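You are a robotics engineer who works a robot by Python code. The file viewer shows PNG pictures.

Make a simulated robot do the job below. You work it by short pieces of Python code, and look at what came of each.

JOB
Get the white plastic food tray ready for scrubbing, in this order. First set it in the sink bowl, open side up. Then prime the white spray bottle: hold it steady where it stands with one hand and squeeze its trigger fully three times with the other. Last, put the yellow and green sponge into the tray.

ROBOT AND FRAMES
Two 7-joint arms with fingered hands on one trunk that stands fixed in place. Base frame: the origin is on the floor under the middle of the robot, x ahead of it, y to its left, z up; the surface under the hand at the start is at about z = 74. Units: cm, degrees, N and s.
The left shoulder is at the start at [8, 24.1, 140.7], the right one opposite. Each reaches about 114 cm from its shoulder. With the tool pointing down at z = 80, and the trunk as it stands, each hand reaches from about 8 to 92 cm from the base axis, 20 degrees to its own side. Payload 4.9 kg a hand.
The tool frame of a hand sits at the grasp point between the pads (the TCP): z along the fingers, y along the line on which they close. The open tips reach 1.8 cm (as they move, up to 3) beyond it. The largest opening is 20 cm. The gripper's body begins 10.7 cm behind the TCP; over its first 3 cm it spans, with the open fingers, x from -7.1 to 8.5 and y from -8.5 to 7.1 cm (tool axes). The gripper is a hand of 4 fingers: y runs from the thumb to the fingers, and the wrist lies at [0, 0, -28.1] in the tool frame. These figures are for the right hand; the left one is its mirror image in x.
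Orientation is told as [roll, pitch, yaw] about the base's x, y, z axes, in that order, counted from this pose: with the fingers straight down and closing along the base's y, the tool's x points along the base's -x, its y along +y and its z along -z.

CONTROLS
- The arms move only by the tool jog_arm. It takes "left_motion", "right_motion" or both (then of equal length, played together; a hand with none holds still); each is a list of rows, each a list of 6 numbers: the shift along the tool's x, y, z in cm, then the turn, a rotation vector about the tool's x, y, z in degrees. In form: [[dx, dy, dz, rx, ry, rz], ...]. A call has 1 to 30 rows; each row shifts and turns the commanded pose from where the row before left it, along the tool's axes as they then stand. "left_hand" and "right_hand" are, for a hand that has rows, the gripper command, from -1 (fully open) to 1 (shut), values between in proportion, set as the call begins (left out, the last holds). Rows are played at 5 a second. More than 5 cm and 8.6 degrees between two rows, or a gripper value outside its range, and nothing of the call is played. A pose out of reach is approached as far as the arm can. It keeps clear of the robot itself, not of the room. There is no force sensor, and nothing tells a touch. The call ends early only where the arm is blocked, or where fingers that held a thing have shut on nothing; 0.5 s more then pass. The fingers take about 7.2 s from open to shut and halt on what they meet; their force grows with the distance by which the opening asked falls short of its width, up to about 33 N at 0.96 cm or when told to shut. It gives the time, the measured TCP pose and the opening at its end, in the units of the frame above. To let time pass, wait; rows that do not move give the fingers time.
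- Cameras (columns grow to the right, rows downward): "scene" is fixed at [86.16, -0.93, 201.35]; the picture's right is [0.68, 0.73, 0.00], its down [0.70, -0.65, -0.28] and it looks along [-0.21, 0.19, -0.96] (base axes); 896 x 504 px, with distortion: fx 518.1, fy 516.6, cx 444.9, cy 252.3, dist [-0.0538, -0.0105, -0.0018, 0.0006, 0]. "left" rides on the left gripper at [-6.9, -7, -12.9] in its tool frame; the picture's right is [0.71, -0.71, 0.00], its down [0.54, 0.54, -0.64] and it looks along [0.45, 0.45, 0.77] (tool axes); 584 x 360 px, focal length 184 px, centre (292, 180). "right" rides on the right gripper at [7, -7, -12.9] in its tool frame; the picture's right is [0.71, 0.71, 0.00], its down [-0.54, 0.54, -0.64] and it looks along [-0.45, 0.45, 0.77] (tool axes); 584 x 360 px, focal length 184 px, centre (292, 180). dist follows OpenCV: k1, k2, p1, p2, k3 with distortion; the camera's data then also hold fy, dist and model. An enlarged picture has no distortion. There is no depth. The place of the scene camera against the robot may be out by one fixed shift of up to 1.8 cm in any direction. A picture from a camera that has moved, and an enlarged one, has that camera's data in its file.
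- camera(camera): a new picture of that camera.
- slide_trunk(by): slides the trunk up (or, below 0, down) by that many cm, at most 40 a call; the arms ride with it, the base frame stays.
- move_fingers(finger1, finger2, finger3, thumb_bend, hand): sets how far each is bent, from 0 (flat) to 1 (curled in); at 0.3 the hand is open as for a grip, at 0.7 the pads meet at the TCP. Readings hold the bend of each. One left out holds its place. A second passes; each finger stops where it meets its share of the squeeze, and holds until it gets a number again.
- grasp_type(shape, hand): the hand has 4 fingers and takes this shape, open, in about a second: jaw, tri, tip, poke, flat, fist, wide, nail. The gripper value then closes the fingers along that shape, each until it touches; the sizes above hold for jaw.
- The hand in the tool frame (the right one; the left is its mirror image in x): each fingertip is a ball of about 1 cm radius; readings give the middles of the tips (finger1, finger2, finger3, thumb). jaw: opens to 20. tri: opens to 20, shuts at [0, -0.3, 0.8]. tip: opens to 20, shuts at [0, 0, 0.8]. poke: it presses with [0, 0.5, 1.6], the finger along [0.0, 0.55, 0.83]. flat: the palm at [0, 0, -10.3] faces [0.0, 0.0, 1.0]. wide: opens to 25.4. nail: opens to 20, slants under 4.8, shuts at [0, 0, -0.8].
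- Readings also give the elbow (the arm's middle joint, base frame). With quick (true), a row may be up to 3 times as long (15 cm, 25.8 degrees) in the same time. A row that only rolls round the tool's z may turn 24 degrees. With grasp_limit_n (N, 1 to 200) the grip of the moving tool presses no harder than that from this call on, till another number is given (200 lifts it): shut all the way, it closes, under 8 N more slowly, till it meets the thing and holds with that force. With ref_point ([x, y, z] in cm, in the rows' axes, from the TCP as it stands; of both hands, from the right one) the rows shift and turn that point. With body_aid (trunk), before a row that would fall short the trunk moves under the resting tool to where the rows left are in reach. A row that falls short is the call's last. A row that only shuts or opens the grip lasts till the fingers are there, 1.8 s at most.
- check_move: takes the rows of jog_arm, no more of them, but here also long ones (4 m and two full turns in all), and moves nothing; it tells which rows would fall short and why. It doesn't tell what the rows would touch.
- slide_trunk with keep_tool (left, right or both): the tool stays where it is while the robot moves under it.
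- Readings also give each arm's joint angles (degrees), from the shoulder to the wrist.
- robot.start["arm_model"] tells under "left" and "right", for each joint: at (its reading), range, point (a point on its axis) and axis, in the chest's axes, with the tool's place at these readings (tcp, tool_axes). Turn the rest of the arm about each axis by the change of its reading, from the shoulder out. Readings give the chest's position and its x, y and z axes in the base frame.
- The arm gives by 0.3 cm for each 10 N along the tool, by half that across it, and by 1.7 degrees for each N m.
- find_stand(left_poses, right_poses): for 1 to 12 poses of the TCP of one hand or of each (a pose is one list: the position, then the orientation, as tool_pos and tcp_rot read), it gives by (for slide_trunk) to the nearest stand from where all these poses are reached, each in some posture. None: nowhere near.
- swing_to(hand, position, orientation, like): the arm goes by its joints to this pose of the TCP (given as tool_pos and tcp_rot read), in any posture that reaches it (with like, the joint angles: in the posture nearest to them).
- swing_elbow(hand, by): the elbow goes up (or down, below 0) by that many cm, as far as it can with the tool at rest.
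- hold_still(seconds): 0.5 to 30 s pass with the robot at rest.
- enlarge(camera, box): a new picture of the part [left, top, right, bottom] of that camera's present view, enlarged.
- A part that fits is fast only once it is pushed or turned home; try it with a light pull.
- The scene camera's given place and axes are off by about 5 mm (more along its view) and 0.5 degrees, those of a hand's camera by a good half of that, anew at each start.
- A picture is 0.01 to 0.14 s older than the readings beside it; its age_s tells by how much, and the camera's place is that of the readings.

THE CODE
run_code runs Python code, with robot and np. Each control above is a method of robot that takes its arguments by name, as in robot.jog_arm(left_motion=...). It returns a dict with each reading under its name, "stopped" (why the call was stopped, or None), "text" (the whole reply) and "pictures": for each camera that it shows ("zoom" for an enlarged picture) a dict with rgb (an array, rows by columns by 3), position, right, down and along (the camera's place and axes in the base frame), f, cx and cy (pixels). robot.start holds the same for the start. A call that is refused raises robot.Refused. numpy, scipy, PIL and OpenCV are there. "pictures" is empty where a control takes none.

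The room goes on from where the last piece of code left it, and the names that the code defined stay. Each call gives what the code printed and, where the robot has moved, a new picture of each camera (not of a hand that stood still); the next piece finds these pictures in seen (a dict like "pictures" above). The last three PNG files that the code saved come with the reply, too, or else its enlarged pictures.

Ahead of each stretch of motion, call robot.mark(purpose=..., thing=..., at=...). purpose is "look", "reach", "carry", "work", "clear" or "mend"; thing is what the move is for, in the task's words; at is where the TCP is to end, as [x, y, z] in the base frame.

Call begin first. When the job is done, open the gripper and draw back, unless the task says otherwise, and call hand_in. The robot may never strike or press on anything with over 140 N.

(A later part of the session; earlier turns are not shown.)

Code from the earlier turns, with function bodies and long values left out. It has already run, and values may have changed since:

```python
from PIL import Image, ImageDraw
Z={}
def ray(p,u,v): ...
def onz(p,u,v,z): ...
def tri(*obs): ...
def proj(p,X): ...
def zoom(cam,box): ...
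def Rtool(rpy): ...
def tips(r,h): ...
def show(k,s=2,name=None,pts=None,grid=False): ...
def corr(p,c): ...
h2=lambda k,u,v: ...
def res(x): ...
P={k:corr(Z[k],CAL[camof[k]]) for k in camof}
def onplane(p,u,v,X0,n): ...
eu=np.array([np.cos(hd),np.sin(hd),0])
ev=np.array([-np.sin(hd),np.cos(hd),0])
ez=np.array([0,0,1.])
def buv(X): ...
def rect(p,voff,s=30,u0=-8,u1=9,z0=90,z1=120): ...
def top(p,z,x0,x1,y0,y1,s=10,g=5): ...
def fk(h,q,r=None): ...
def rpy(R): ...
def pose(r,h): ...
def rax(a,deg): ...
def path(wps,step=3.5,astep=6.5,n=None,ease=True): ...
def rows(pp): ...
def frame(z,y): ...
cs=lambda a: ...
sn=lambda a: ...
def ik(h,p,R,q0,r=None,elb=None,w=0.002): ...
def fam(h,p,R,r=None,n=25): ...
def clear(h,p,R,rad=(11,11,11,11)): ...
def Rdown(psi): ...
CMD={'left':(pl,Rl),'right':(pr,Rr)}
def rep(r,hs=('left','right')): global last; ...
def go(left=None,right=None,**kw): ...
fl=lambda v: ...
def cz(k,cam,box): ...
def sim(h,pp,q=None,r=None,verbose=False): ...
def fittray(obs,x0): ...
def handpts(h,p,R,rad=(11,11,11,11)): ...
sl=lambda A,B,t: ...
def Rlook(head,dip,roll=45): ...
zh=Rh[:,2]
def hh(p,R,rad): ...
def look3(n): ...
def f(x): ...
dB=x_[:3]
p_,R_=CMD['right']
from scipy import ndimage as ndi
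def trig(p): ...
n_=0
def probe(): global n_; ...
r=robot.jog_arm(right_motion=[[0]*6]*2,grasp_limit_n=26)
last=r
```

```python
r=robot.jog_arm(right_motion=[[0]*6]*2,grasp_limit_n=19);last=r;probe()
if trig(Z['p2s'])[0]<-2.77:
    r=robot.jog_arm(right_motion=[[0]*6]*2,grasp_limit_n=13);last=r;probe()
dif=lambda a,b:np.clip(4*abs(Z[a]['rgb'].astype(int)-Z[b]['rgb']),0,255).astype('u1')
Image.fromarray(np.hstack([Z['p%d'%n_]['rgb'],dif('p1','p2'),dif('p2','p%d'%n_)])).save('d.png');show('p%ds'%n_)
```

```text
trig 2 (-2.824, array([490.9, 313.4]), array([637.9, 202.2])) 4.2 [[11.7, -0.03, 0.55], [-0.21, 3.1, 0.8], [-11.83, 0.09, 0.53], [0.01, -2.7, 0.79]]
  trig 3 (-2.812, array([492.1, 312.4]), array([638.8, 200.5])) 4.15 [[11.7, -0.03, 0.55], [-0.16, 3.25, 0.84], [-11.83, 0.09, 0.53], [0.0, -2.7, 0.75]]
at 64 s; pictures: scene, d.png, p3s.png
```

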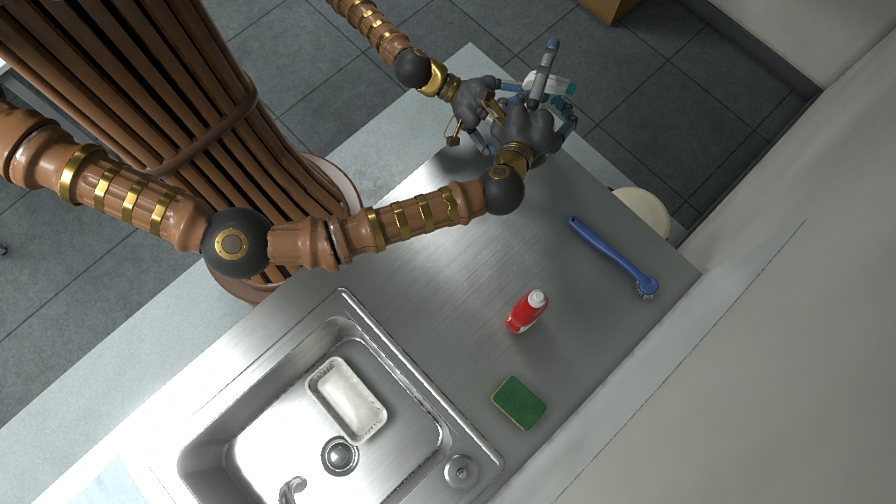

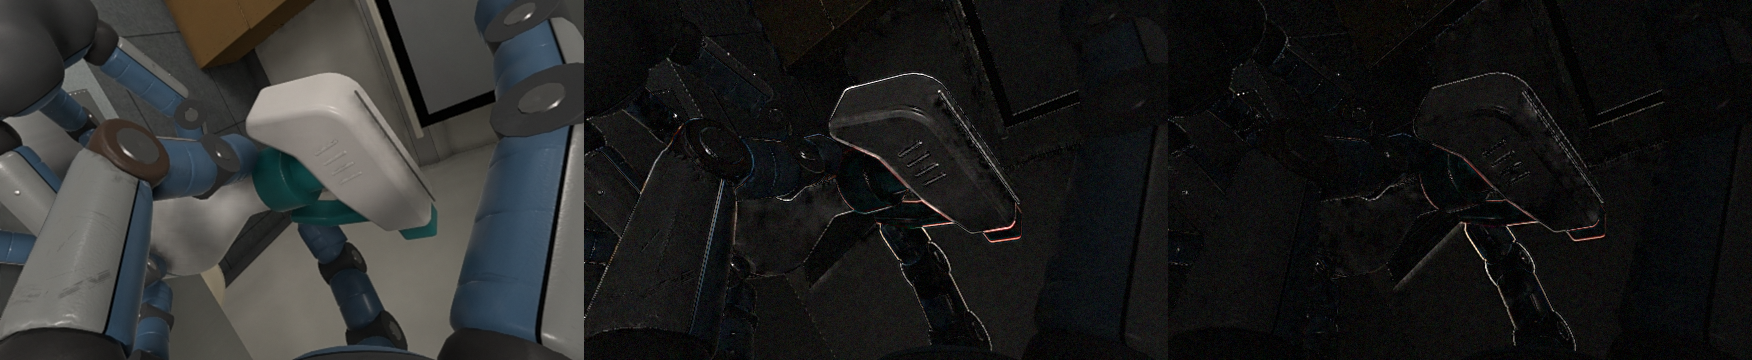

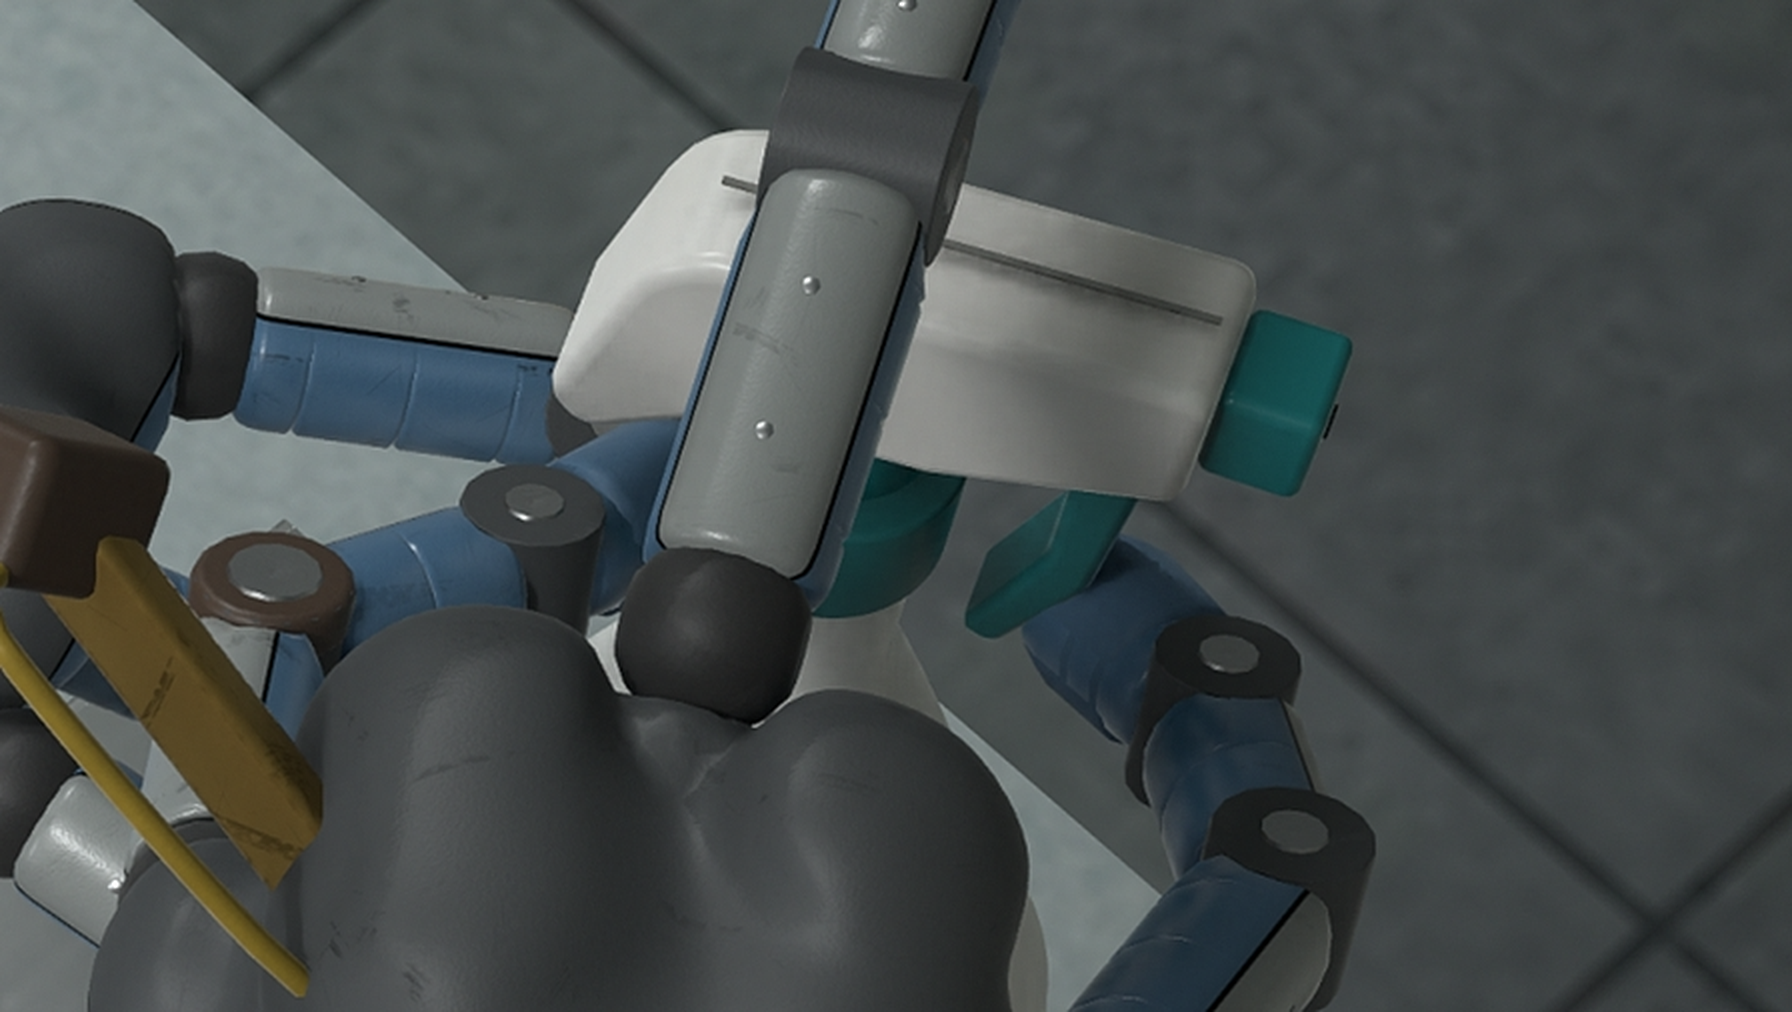

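```python
pS,RS_=CMD['right'];pO=pS+.75*eu+.1*ez;pS=pS+.1*ez
r=go(right=path([CMD['right'],(pO,RS_)],n=5,ease=False),right_hand=0.34,grasp_limit_n=28);probe();show('p%ds'%n_)
print([buv(t-dB) for t in tips(last,'right')[[1,3]]],last['left_opening'])
```

```text
t 66.6 stopped None chest [0.44, 0.35, 140.66]
right [57.69, 53.7, 111.92] [17.6, 66.8, -47.4] open 6.74 [0.0, 0.57, 0.0, 0.56] 
  tips [[14.59, -0.04, -1.3], [0.03, 4.33, 0.78], [-14.68, 0.0, -1.29], [0.08, -4.25, 0.8]] 
  q [-19.6, 71.1, -77.0, 46.7, 132.1, -50.3, 6.3] elb [46.59, -6.01, 127.07]
  trig 4 (-1.387, array([543.9, 332.9]), array([638. , 200.2])) 6.74 [[14.59, -0.04, -1.3], [0.03, 4.33, 0.78], [-14.68, 0.0, -1.29], [0.08, -4.25, 0.8]]
[array([  5.53,  -0.03, 112.13]), array([ -2.99,  -0.05, 111.15])] 8.13
at 67 s; pictures: scene, right, p4s.png
```

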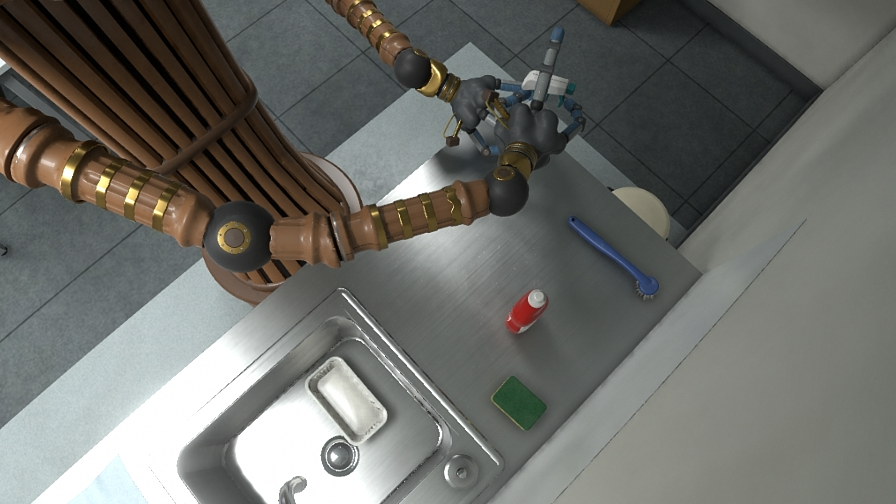

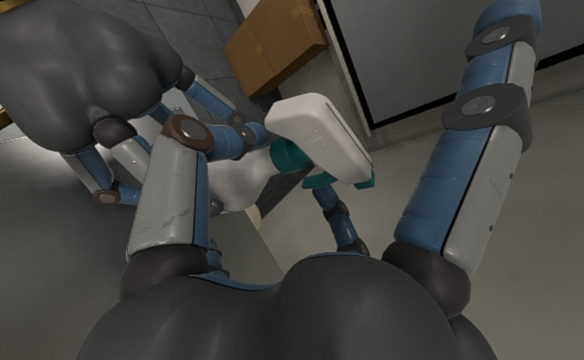

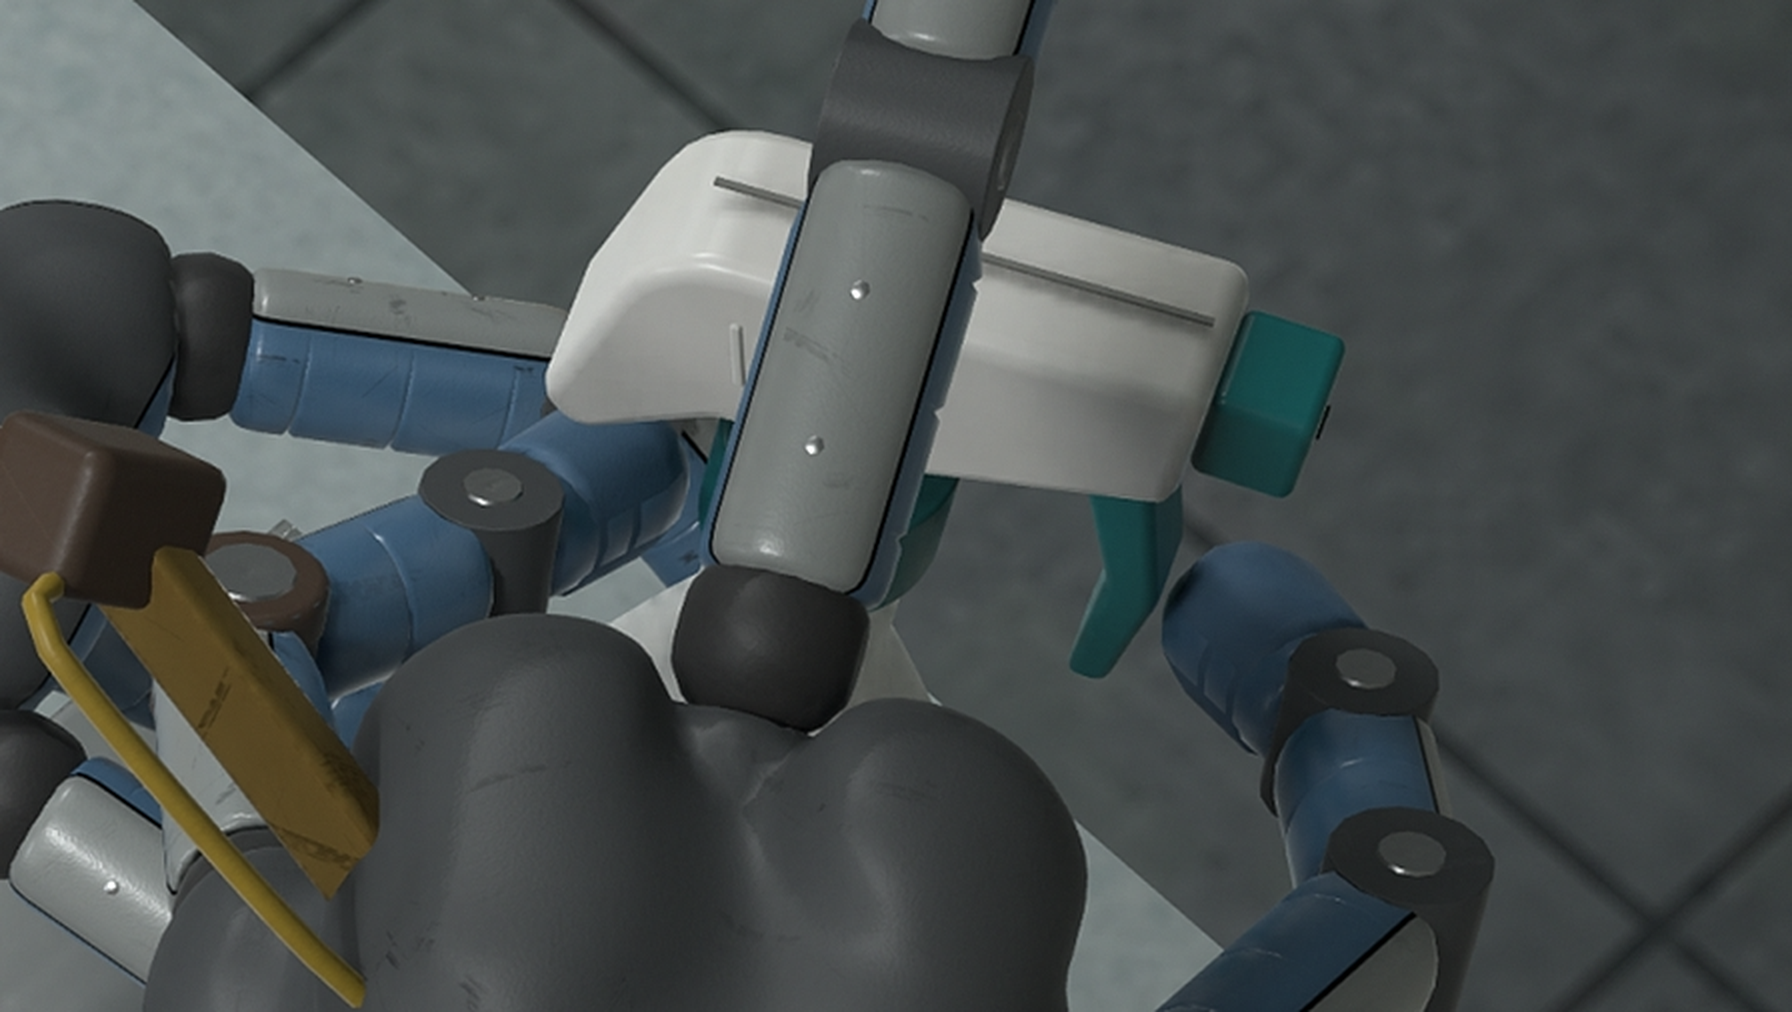

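```python
def squeeze():
    pp=[CMD['right']]+path([CMD['right'],(pS,RS_)],n=4)+[(pS,RS_)]*2
    r=go(right=pp,right_hand=1);probe();print('left',r['left_opening'],r['left_fingertips'],r['left_tool_pos']);return trig(Z['p%ds'%n_])[0]
def release():
    r=go(right=path([CMD['right'],(pO,RS_)],n=5,ease=False),right_hand=0.34);probe();return trig(Z['p%ds'%n_])[0]
a=squeeze();show('p%ds'%n_);show('p%d'%n_)
```

```text
t 68.8 stopped None chest [0.47, 0.37, 140.66]
right [57.07, 53.54, 111.84] [17.1, 66.8, -47.9] open 5.29 [0.25, 0.63, 0.24, 0.6] 
  tips [[11.65, 0.01, 0.53], [-0.16, 2.81, 0.44], [-11.85, 0.04, 0.49], [0.03, -3.05, 0.53]] 
  q [-18.5, 70.8, -77.5, 49.1, 131.3, -49.3, 7.6] elb [46.73, -6.71, 126.7]
  trig 5 (-2.735, array([480.3, 318.5]), array([623.5, 207.9])) 5.29 [[11.65, 0.01, 0.53], [-0.16, 2.81, 0.44], [-11.85, 0.04, 0.49], [0.03, -3.05, 0.53]]
left 8.21 [[-4.85, -0.3, 0.71], [0.05, 4.61, 0.67], [4.51, 0.3, 0.67], [0.05, -5.17, 0.64]] [55.1, 53.46, 97.92]
at 69 s; pictures: scene, right, p5s.png, p5.png
```

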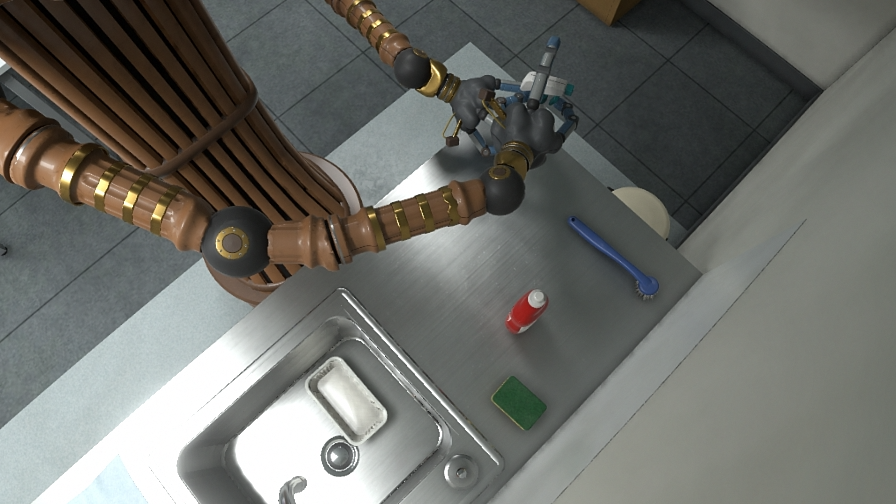

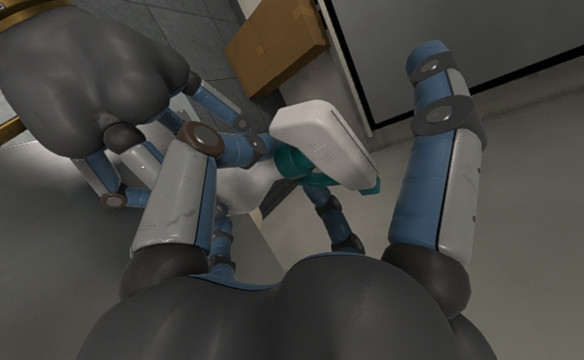

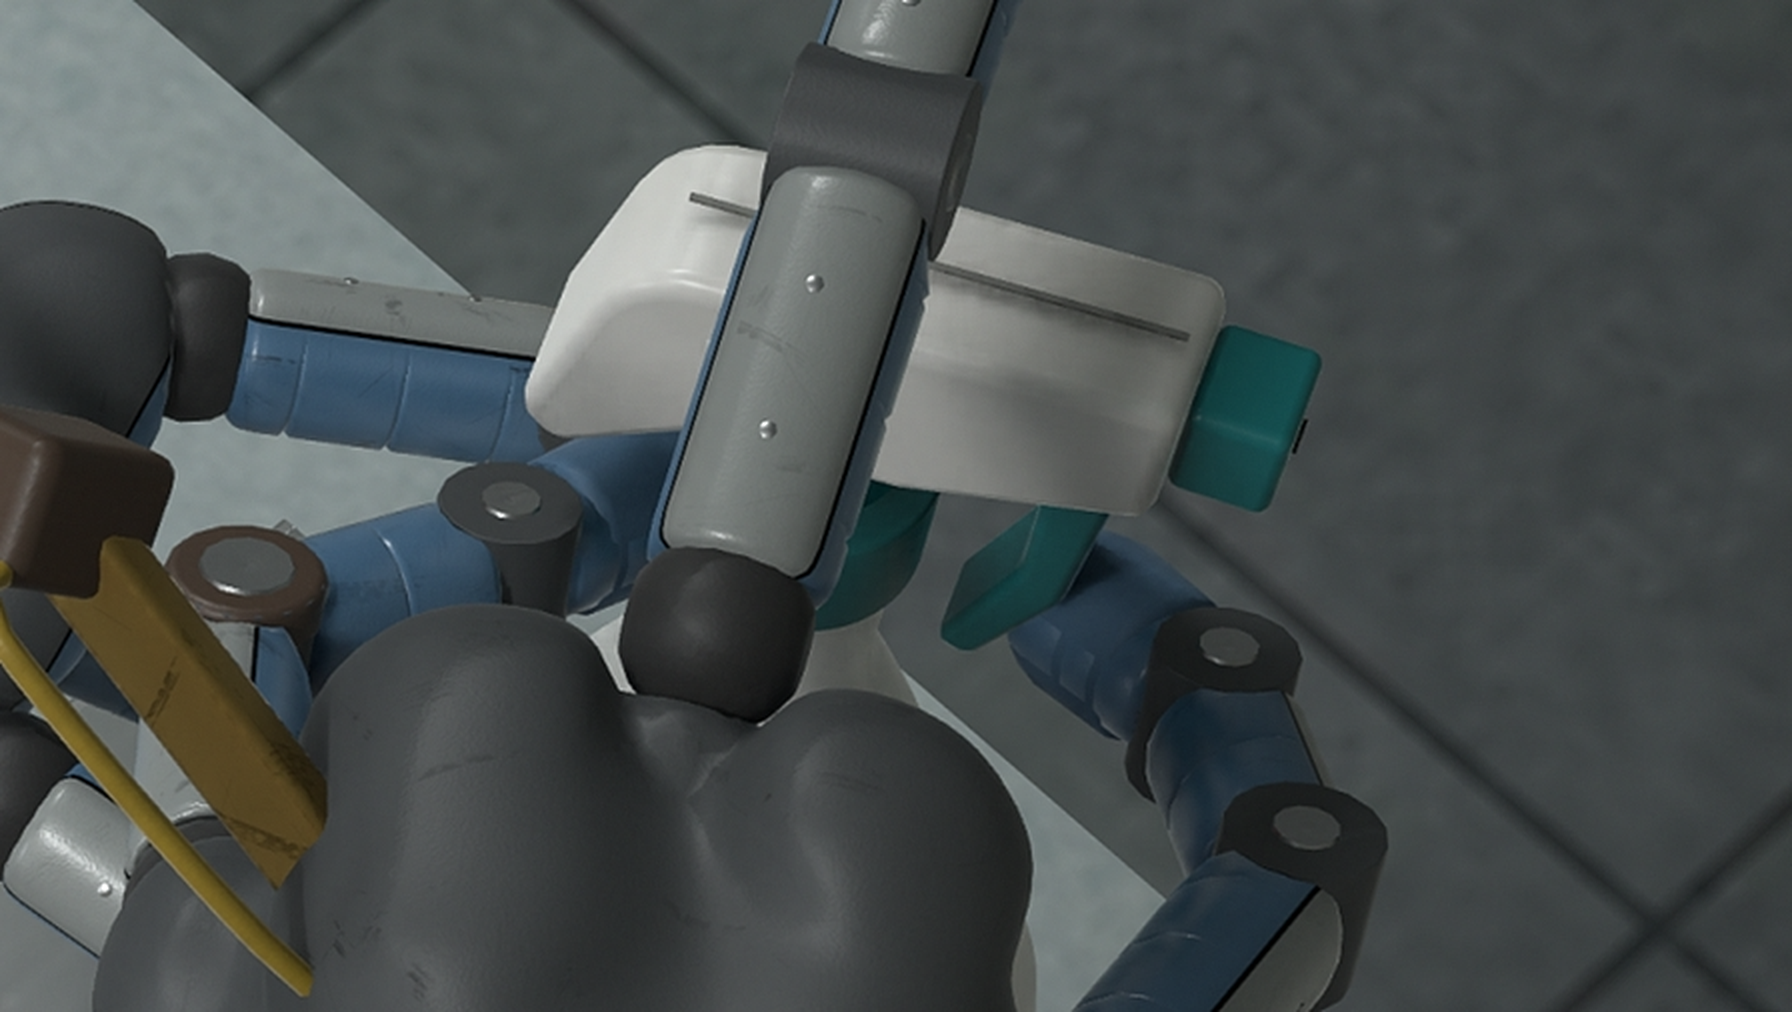

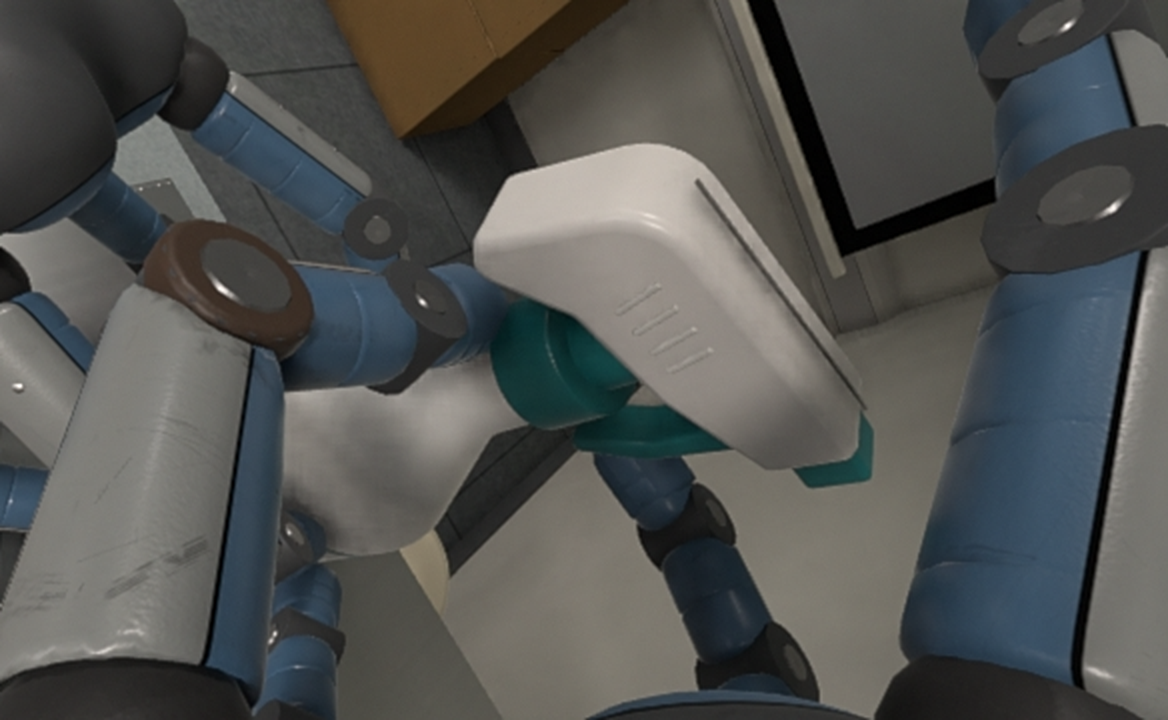

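```python
b=release()
if b>-1.5:
    pS=pS+.2*eu
    a=squeeze()
show('p%ds'%n_);show('p%d'%n_)
```

```text
t 70.3 stopped None chest [0.43, 0.37, 140.66]
right [57.81, 53.86, 111.99] [17.6, 66.9, -47.6] open 6.74 [0.0, 0.57, 0.0, 0.56] 
  tips [[14.32, -0.01, -1.0], [0.01, 4.23, 0.74], [-14.39, -0.06, -1.11], [-0.01, -4.31, 0.85]] 
  q [-19.6, 71.0, -76.5, 46.6, 131.7, -50.5, 6.4] elb [46.71, -6.11, 126.96]
  trig 6 (-1.375, array([544.3, 332.1]), array([637.8, 199.6])) 6.74 [[14.32, -0.01, -1.0], [0.01, 4.23, 0.74], [-14.39, -0.06, -1.11], [-0.01, -4.31, 0.85]]
t 72.4 stopped None chest [0.61, 0.47, 140.65]
right [57.14, 53.63, 111.9] [17.7, 66.8, -47.5] open 5.29 [0.23, 0.64, 0.2, 0.59] 
  tips [[12.03, 0.04, 0.5], [-0.15, 2.9, 0.5], [-12.35, -0.04, 0.34], [0.0, -3.07, 0.57]] 
  q [-18.6, 70.7, -77.2, 49.0, 130.9, -49.4, 7.6] elb [46.97, -6.65, 126.81]
  trig 7 (-2.756, array([483.2, 317.2]), array([627.4, 206.2])) 5.29 [[12.03, 0.04, 0.5], [-0.15, 2.9, 0.5], [-12.35, -0.04, 0.34], [0.0, -3.07, 0.57]]
left 8.21 [[-4.79, -0.31, 0.7], [0.05, 4.61, 0.67], [4.51, 0.3, 0.67], [0.05, -5.17, 0.64]] [55.03, 53.53, 97.86]
at 72 s; pictures: scene, p7s.png, p7.png
```

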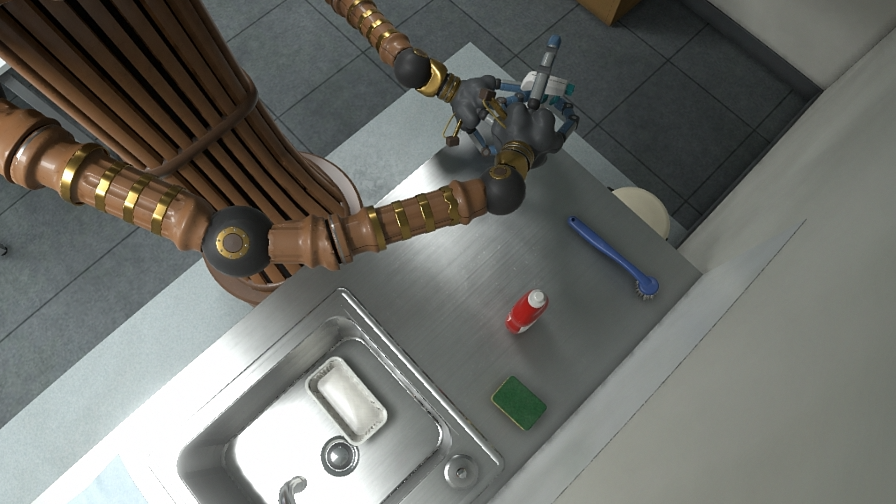

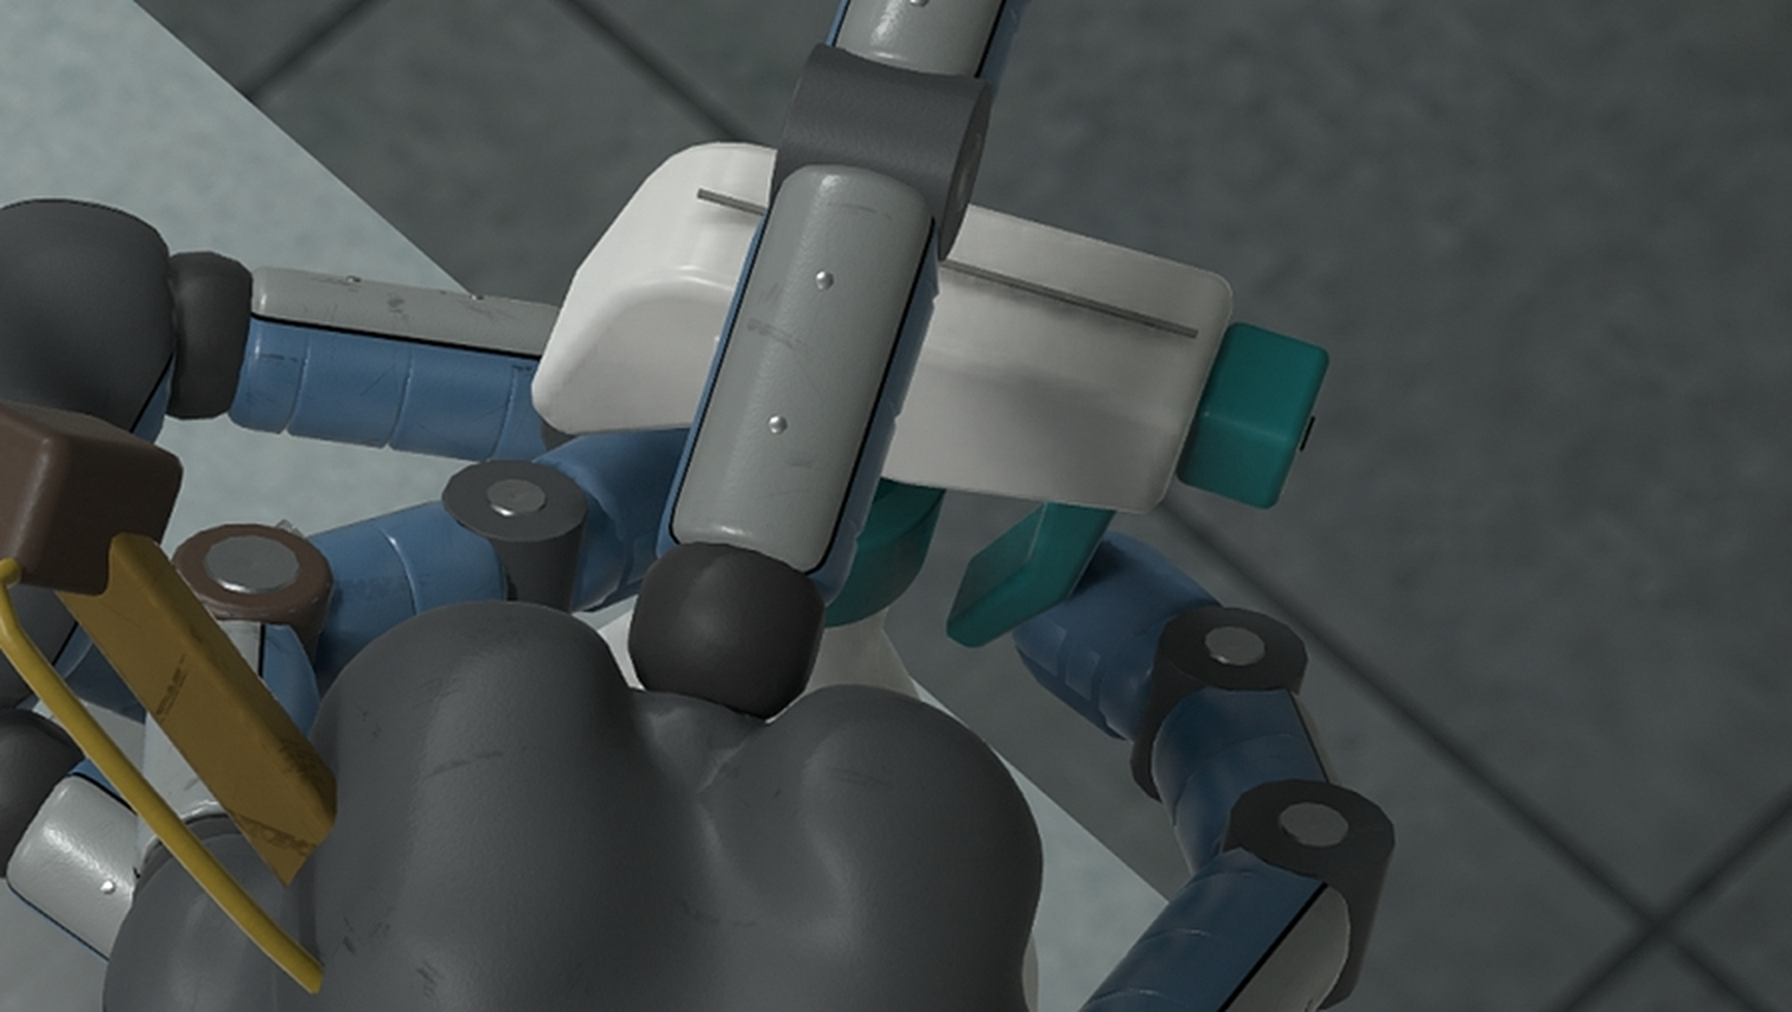

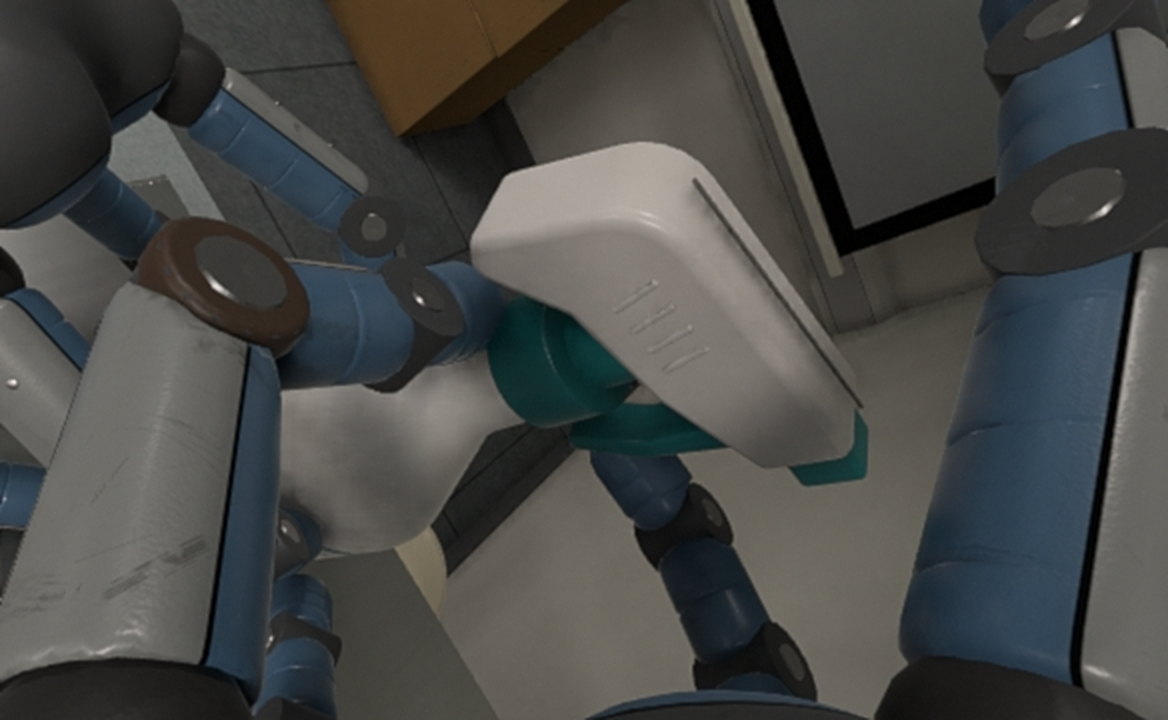

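```python
zs_=RS_[:,2]
robot.mark(purpose='clear',thing='trigger of the white spray bottle',at=fl(pO-9*zs_))
pp=path([CMD['right'],(pO,RS_)],n=5,ease=False)+path([(pO,RS_),(pO-9*zs_,RS_)],n=6)
r=go(right=pp,right_hand=0.0);rep(r,['left'])
cz('b6s','scene',[470,55,600,168]);show('b6s')
cz('sp2','scene',[470,350,580,450]);top(P['sp2'],93.8,84,106,0,22,40,1).save('spt.png')
top(P['tk'],76.7,54,84,-28,0,30,2).save('tkt.png')
Sp=np.array([95.45,11.0,92.45]);RG=Rlook(4,87,90);pG=Sp-2.7*RG[:,1]-.8*RG[:,2];print(pG)
pw=np.array([50,-33,123.])
WR=[CMD['right'],(np.array([60,25,119.]),RS_),(pw,rax(ez,-15)@RS_)]
pl_,Rl_=CMD['left']
for dz in [6,9,12]:
    WL=[CMD['left'],(pl_-7*zh+.3*ez,Rl_),(pl_-10.5*zh-4*ev+1*ez,Rlook(25,21,46)),(np.array([53,30,103.]),Rlook(15,25,55)),(np.array([73,5,104.]),Rlook(3,52,75)),(np.array([86,5.5,pG[2]+dz]),Rlook(3,75,86)),(pG+dz*ez,RG)]
    ppl=[CMD['left']]*5+path(WL,n=25);ppr=path(WR,n=22);ppr+=[ppr[-1]]*8
    print(dz,np.abs(np.linalg.norm(np.array(rows(ppl)).reshape(-1,2,3),axis=2)).max(0),robot.check_move(left_motion=rows(ppl),right_motion=rows(ppr))['text'])
oL=sim('left',ppl);oR=sim('right',ppr)
def armpts(h,pts,p,R,rad):
    X,r_=handpts(h,p,R,rad);A=np.vstack([np.linspace(pts[1],pts[3],10)[3:],np.linspace(pts[3],pts[5],10)]);return np.vstack([X,A]),np.r_[r_,[6]*len(A)]
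for (p,R),(q,e,pts),(p2,R2_),(q2,e2_,pts2) in zip(ppl[1:],oL,ppr[1:],oR):
    A,ra=armpts('left',pts,p,R,[7.8]*4);B,rb=armpts('right',pts2,p2,R2_,[14.6,6,14.6,6])
    print(p.round(0),q.round(0),round(e,1),pts[3].round(0),clear('left',p,R,[7.8]*4),'|',p2.round(0),clear('right',p2,R2_,[14.6,6,14.6,6]),(np.linalg.norm(A[:,None]-B[None],axis=2)-ra[:,None]-rb[None]).min().round(0))
print(oR[-1][0],oR[-1][2][3])
```

```text
t 75.3 stopped None chest [0.52, 0.42, 140.68]
right [61.22, 46.22, 115.25] [17.7, 66.8, -47.5] open 10.06 [0.0, 0.5, 0.0, 0.5] 
  tips [[14.55, 0.04, -1.35], [-0.04, 5.97, 0.83], [-14.58, -0.01, -1.3], [0.03, -5.94, 0.78]] 
  q [-8.6, 72.1, -78.2, 57.6, 130.6, -52.5, 10.3] elb [49.53, -13.51, 128.01]
t 75.3 stopped None chest [0.52, 0.42, 140.68]
left [55.04, 53.53, 97.84] [62.4, -41.5, -45.0] open 8.21 [0.55, 0.56, 0.56, 0.53] 
  tips [[-4.8, -0.23, 0.7], [0.05, 4.61, 0.67], [4.57, 0.22, 0.62], [0.05, -5.17, 0.64]] 
  q [-43.3, -42.0, 48.4, 130.3, -19.2, -43.7, 98.2] elb [-9.99, 45.46, 105.27]
[92.72 10.81 93.11]
6 [3.67 6.73] every row is in reach
left fingertips at the last pose, as now bent (base frame): [[93.0, 6.0, 98.1], [97.4, 11.2, 98.3], [92.7, 15.3, 98.1], [87.8, 10.5, 97.8]]
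right fingertips at the last pose, as now bent (base frame): [[47.4, -29.1, 136.9], [55.7, -31.2, 123.4], [52.8, -39.3, 110.0], [44.0, -33.5, 122.0]]
9 [3.66 6.75] every row is in reach
left fingertips at the last pose, as now bent (base frame): [[93.0, 6.0, 101.1], [97.4, 11.2, 101.3], [92.7, 15.3, 101.1], [87.7, 10.5, 100.8]]
right fingertips at the last pose, as now bent (base frame): [[47.4, -29.1, 136.9], [55.7, -31.2, 123.4], [52.8, -39.3, 110.0], [44.0, -33.5, 122.0]]
12 [3.66 6.75] every row is in reach
left fingertips at the last pose, as now bent (base frame): [[93.0, 6.0, 104.1], [97.4, 11.3, 104.3], [92.7, 15.3, 104.1], [87.7, 10.5, 103.8]]
right fingertips at the last pose, as now bent (base frame): [[47.4, -29.1, 136.9], [55.7, -31.2, 123.4], [52.8, -39.3, 110.0], [44.0, -33.5, 122.0]]
[55. 53. 98.] [-44. -41.  49. 130. -19. -44.  98.] 0.0 [-10.  46. 105.] [ 1.4  0.6 30. ] | [ 61.  44. 116.] [ 7.7 10.8 11.6] 6.0
[55. 53. 98.] [-44. -41.  49. 130. -19. -44.  98.] 0.0 [-10.  46. 105.] [ 1.4  0.6 30. ] | [ 61.  41. 116.] [10.6 11.4 10.7] 9.0
[55. 53. 98.] [-44. -41.  49. 130. -19. -44.  98.] 0.0 [-10.  46. 105.] [ 1.4  0.6 30. ] | [ 61.  37. 117.] [14.  12.2 10.6] 12.0
[55. 53. 98.] [-44. -41.  49. 130. -19. -44.  98.] 0.0 [-10.  46. 105.] [ 1.4  0.6 30. ] | [ 61.  33. 118.] [17.4 12.9 11.1] 15.0
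[55. 53. 98.] [-44. -41.  49. 130. -19. -44.  98.] 0.0 [-10.  46. 105.] [ 1.4  0.6 30. ] | [ 60.  29. 118.] [20.8 13.5 12.3] 17.0
[54. 53. 99.] [-42. -43.  47. 132. -20. -44.  99.] 0.0 [-11.  46. 106.] [ 1.2  1.2 30.9] | [ 60.  25. 119.] [24.2 14.  12.7] 20.0
[ 51.  52. 100.] [-38. -46.  43. 136. -21. -45. 100.] 0.0 [-14.  45. 107.] [ 1.5  2.2 32.2] | [ 60.  21. 119.] [27.7 14.4 13.4] 22.0
[ 49.  50. 101.] [-35. -48.  39. 141. -23. -47. 100.] 0.0 [-16.  44. 108.] [ 3.4  3.8 32.4] | [ 59.  17. 120.] [31.3 14.8 14.8] 23.0
[ 48.  46. 103.] [-35. -48.  35. 145. -25. -51.  99.] 0.0 [-16.  44. 108.] [ 4.   5.1 31.2] | [ 59.  14. 120.] [34.9 15.2 17. ] 24.0
[ 48.  43. 103.] [-36. -46.  32. 146. -28. -55.  97.] 0.0 [-15.  44. 107.] [ 4.9  5.1 29.4] | [ 58.  10. 121.] [38.7 15.6 19.6] 24.0
[ 49.  39. 103.] [-39. -44.  29. 147. -30. -58.  94.] 0.0 [-13.  44. 106.] [ 6.7  5.  27.3] | [ 58.   6. 121.] [42.5 15.9 22.3] 24.0
[ 50.  36. 103.] [-42. -41.  28. 147. -30. -61.  90.] 0.0 [-11.  44. 105.] [ 9.2  4.9 25.2] | [ 57.   2. 121.] [46.3 16.3 25.5] 25.0
[ 52.  32. 103.] [-46. -38.  28. 147. -29. -64.  85.] 0.0 [ -8.  44. 103.] [11.4  4.8 23.5] | [ 57.  -2. 122.] [50.2 16.6 28.6] 25.0
[ 53.  29. 103.] [-49. -34.  29. 146. -28. -67.  80.] 0.0 [ -5.  42. 101.] [14.   4.8 22.1] | [ 56.  -6. 122.] [54.  16.9 31.9] 25.0
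[ 55.  26. 103.] [-52. -29.  30. 145. -27. -71.  74.] 0.0 [ -2.  40. 100.] [16.9  4.8 20.8] | [ 55. -10. 122.] [58.  17.2 35.4] 26.0
[ 57.  22. 103.] [-55. -23.  31. 143. -26. -75.  68.] 0.0 [ 1. 37. 98.] [19.5  4.8 19.9] | [ 54. -14. 122.] [61.9 17.4 39. ] 26.0
[ 58.  19. 103.] [-57. -17.  31. 141. -25. -78.  62.] 0.0 [ 4. 34. 97.] [22.3  4.9 17.7] | [ 54. -18. 123.] [65.8 17.6 42.6] 26.0
[ 60.  16. 103.] [-58. -11.  32. 138. -25. -81.  56.] 0.0 [ 7. 30. 96.] [25.   4.9 15.7] | [ 53. -22. 123.] [69.8 17.8 46.4] 27.0
[ 62.  13. 103.] [-58.  -4.  33. 135. -25. -84.  50.] 0.0 [10. 25. 96.] [27.8  5.1 14.1] | [ 52. -25. 123.] [73.7 17.9 50.2] 27.0
[ 65.  10. 104.] [-58.   3.  33. 131. -25. -87.  43.] 0.0 [13. 21. 96.] [30.5  5.3 13.1] | [ 51. -29. 123.] [77.7 18.  54.1] 28.0
[ 67.   7. 104.] [-56.  10.  33. 125. -25. -89.  36.] 0.0 [16. 16. 97.] [33.2  5.6 12.6] | [ 50. -32. 123.] [80.2 18.  56.7] 28.0
[ 70.   6. 104.] [-53.  17.  32. 119. -24. -92.  29.] 0.0 [20. 12. 99.] [35.7  6.1 12.4] | [ 50. -33. 123.] [81.4 18.  57.8] 27.0
[ 74.   5. 104.] [-48.  25.  32. 112. -23. -96.  22.] 0.0 [ 24.   9. 102.] [37.2  6.8 11.3] | [ 50. -33. 123.] [81.4 18.  57.8] 27.0
[ 77.   5. 104.] [-44.  32.  32. 103. -24. -99.  15.] 0.0 [ 29.   7. 105.] [38.7  7.7  8.8] | [ 50. -33. 123.] [81.4 18.  57.8] 28.0
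[ 81.   5. 105.] [ -39.   40.   31.   93.  -25. -102.   11.] 0.0 [ 34.   6. 109.] [40.5  8.7  6.4] | [ 50. -33. 123.] [81.4 18.  57.8] 29.0
[ 84.   5. 105.] [ -34.   47.   30.   81.  -26. -104.    8.] 0.0 [ 38.   6. 113.] [42.4  9.7  4.3] | [ 50. -33. 123.] [81.4 18.  57.8] 30.0
[ 88.   6. 105.] [ -29.   55.   29.   66.  -27. -103.    6.] 0.0 [ 43.   7. 118.] [44.3 10.6  3.5] | [ 50. -33. 123.] [81.4 18.  57.8] 31.0
[ 90.   8. 105.] [ -23.   62.   28.   51.  -27. -101.    5.] 0.0 [ 47.  10. 123.] [44.7 11.2  3.3] | [ 50. -33. 123.] [81.4 18.  57.8] 34.0
[ 92.  10. 105.] [-19.  68.  28.  39. -27. -99.   5.] 0.0 [ 49.  12. 127.] [44.6 11.6  3.9] | [ 50. -33. 123.] [81.4 18.  57.8] 36.0
[ 93.  11. 105.] [-17.  71.  28.  32. -28. -97.   6.] 0.0 [ 50.  14. 130.] [44.6 11.8  4.4] | [ 50. -33. 123.] [81.4 18.  57.8] 37.0
[ 87.87  70.1  -82.94 106.28 139.67 -87.97   6.37] [ 13.47 -65.72 126.14]
at 75 s; pictures: scene, right, b6s.png, spt.png, tkt.png
```

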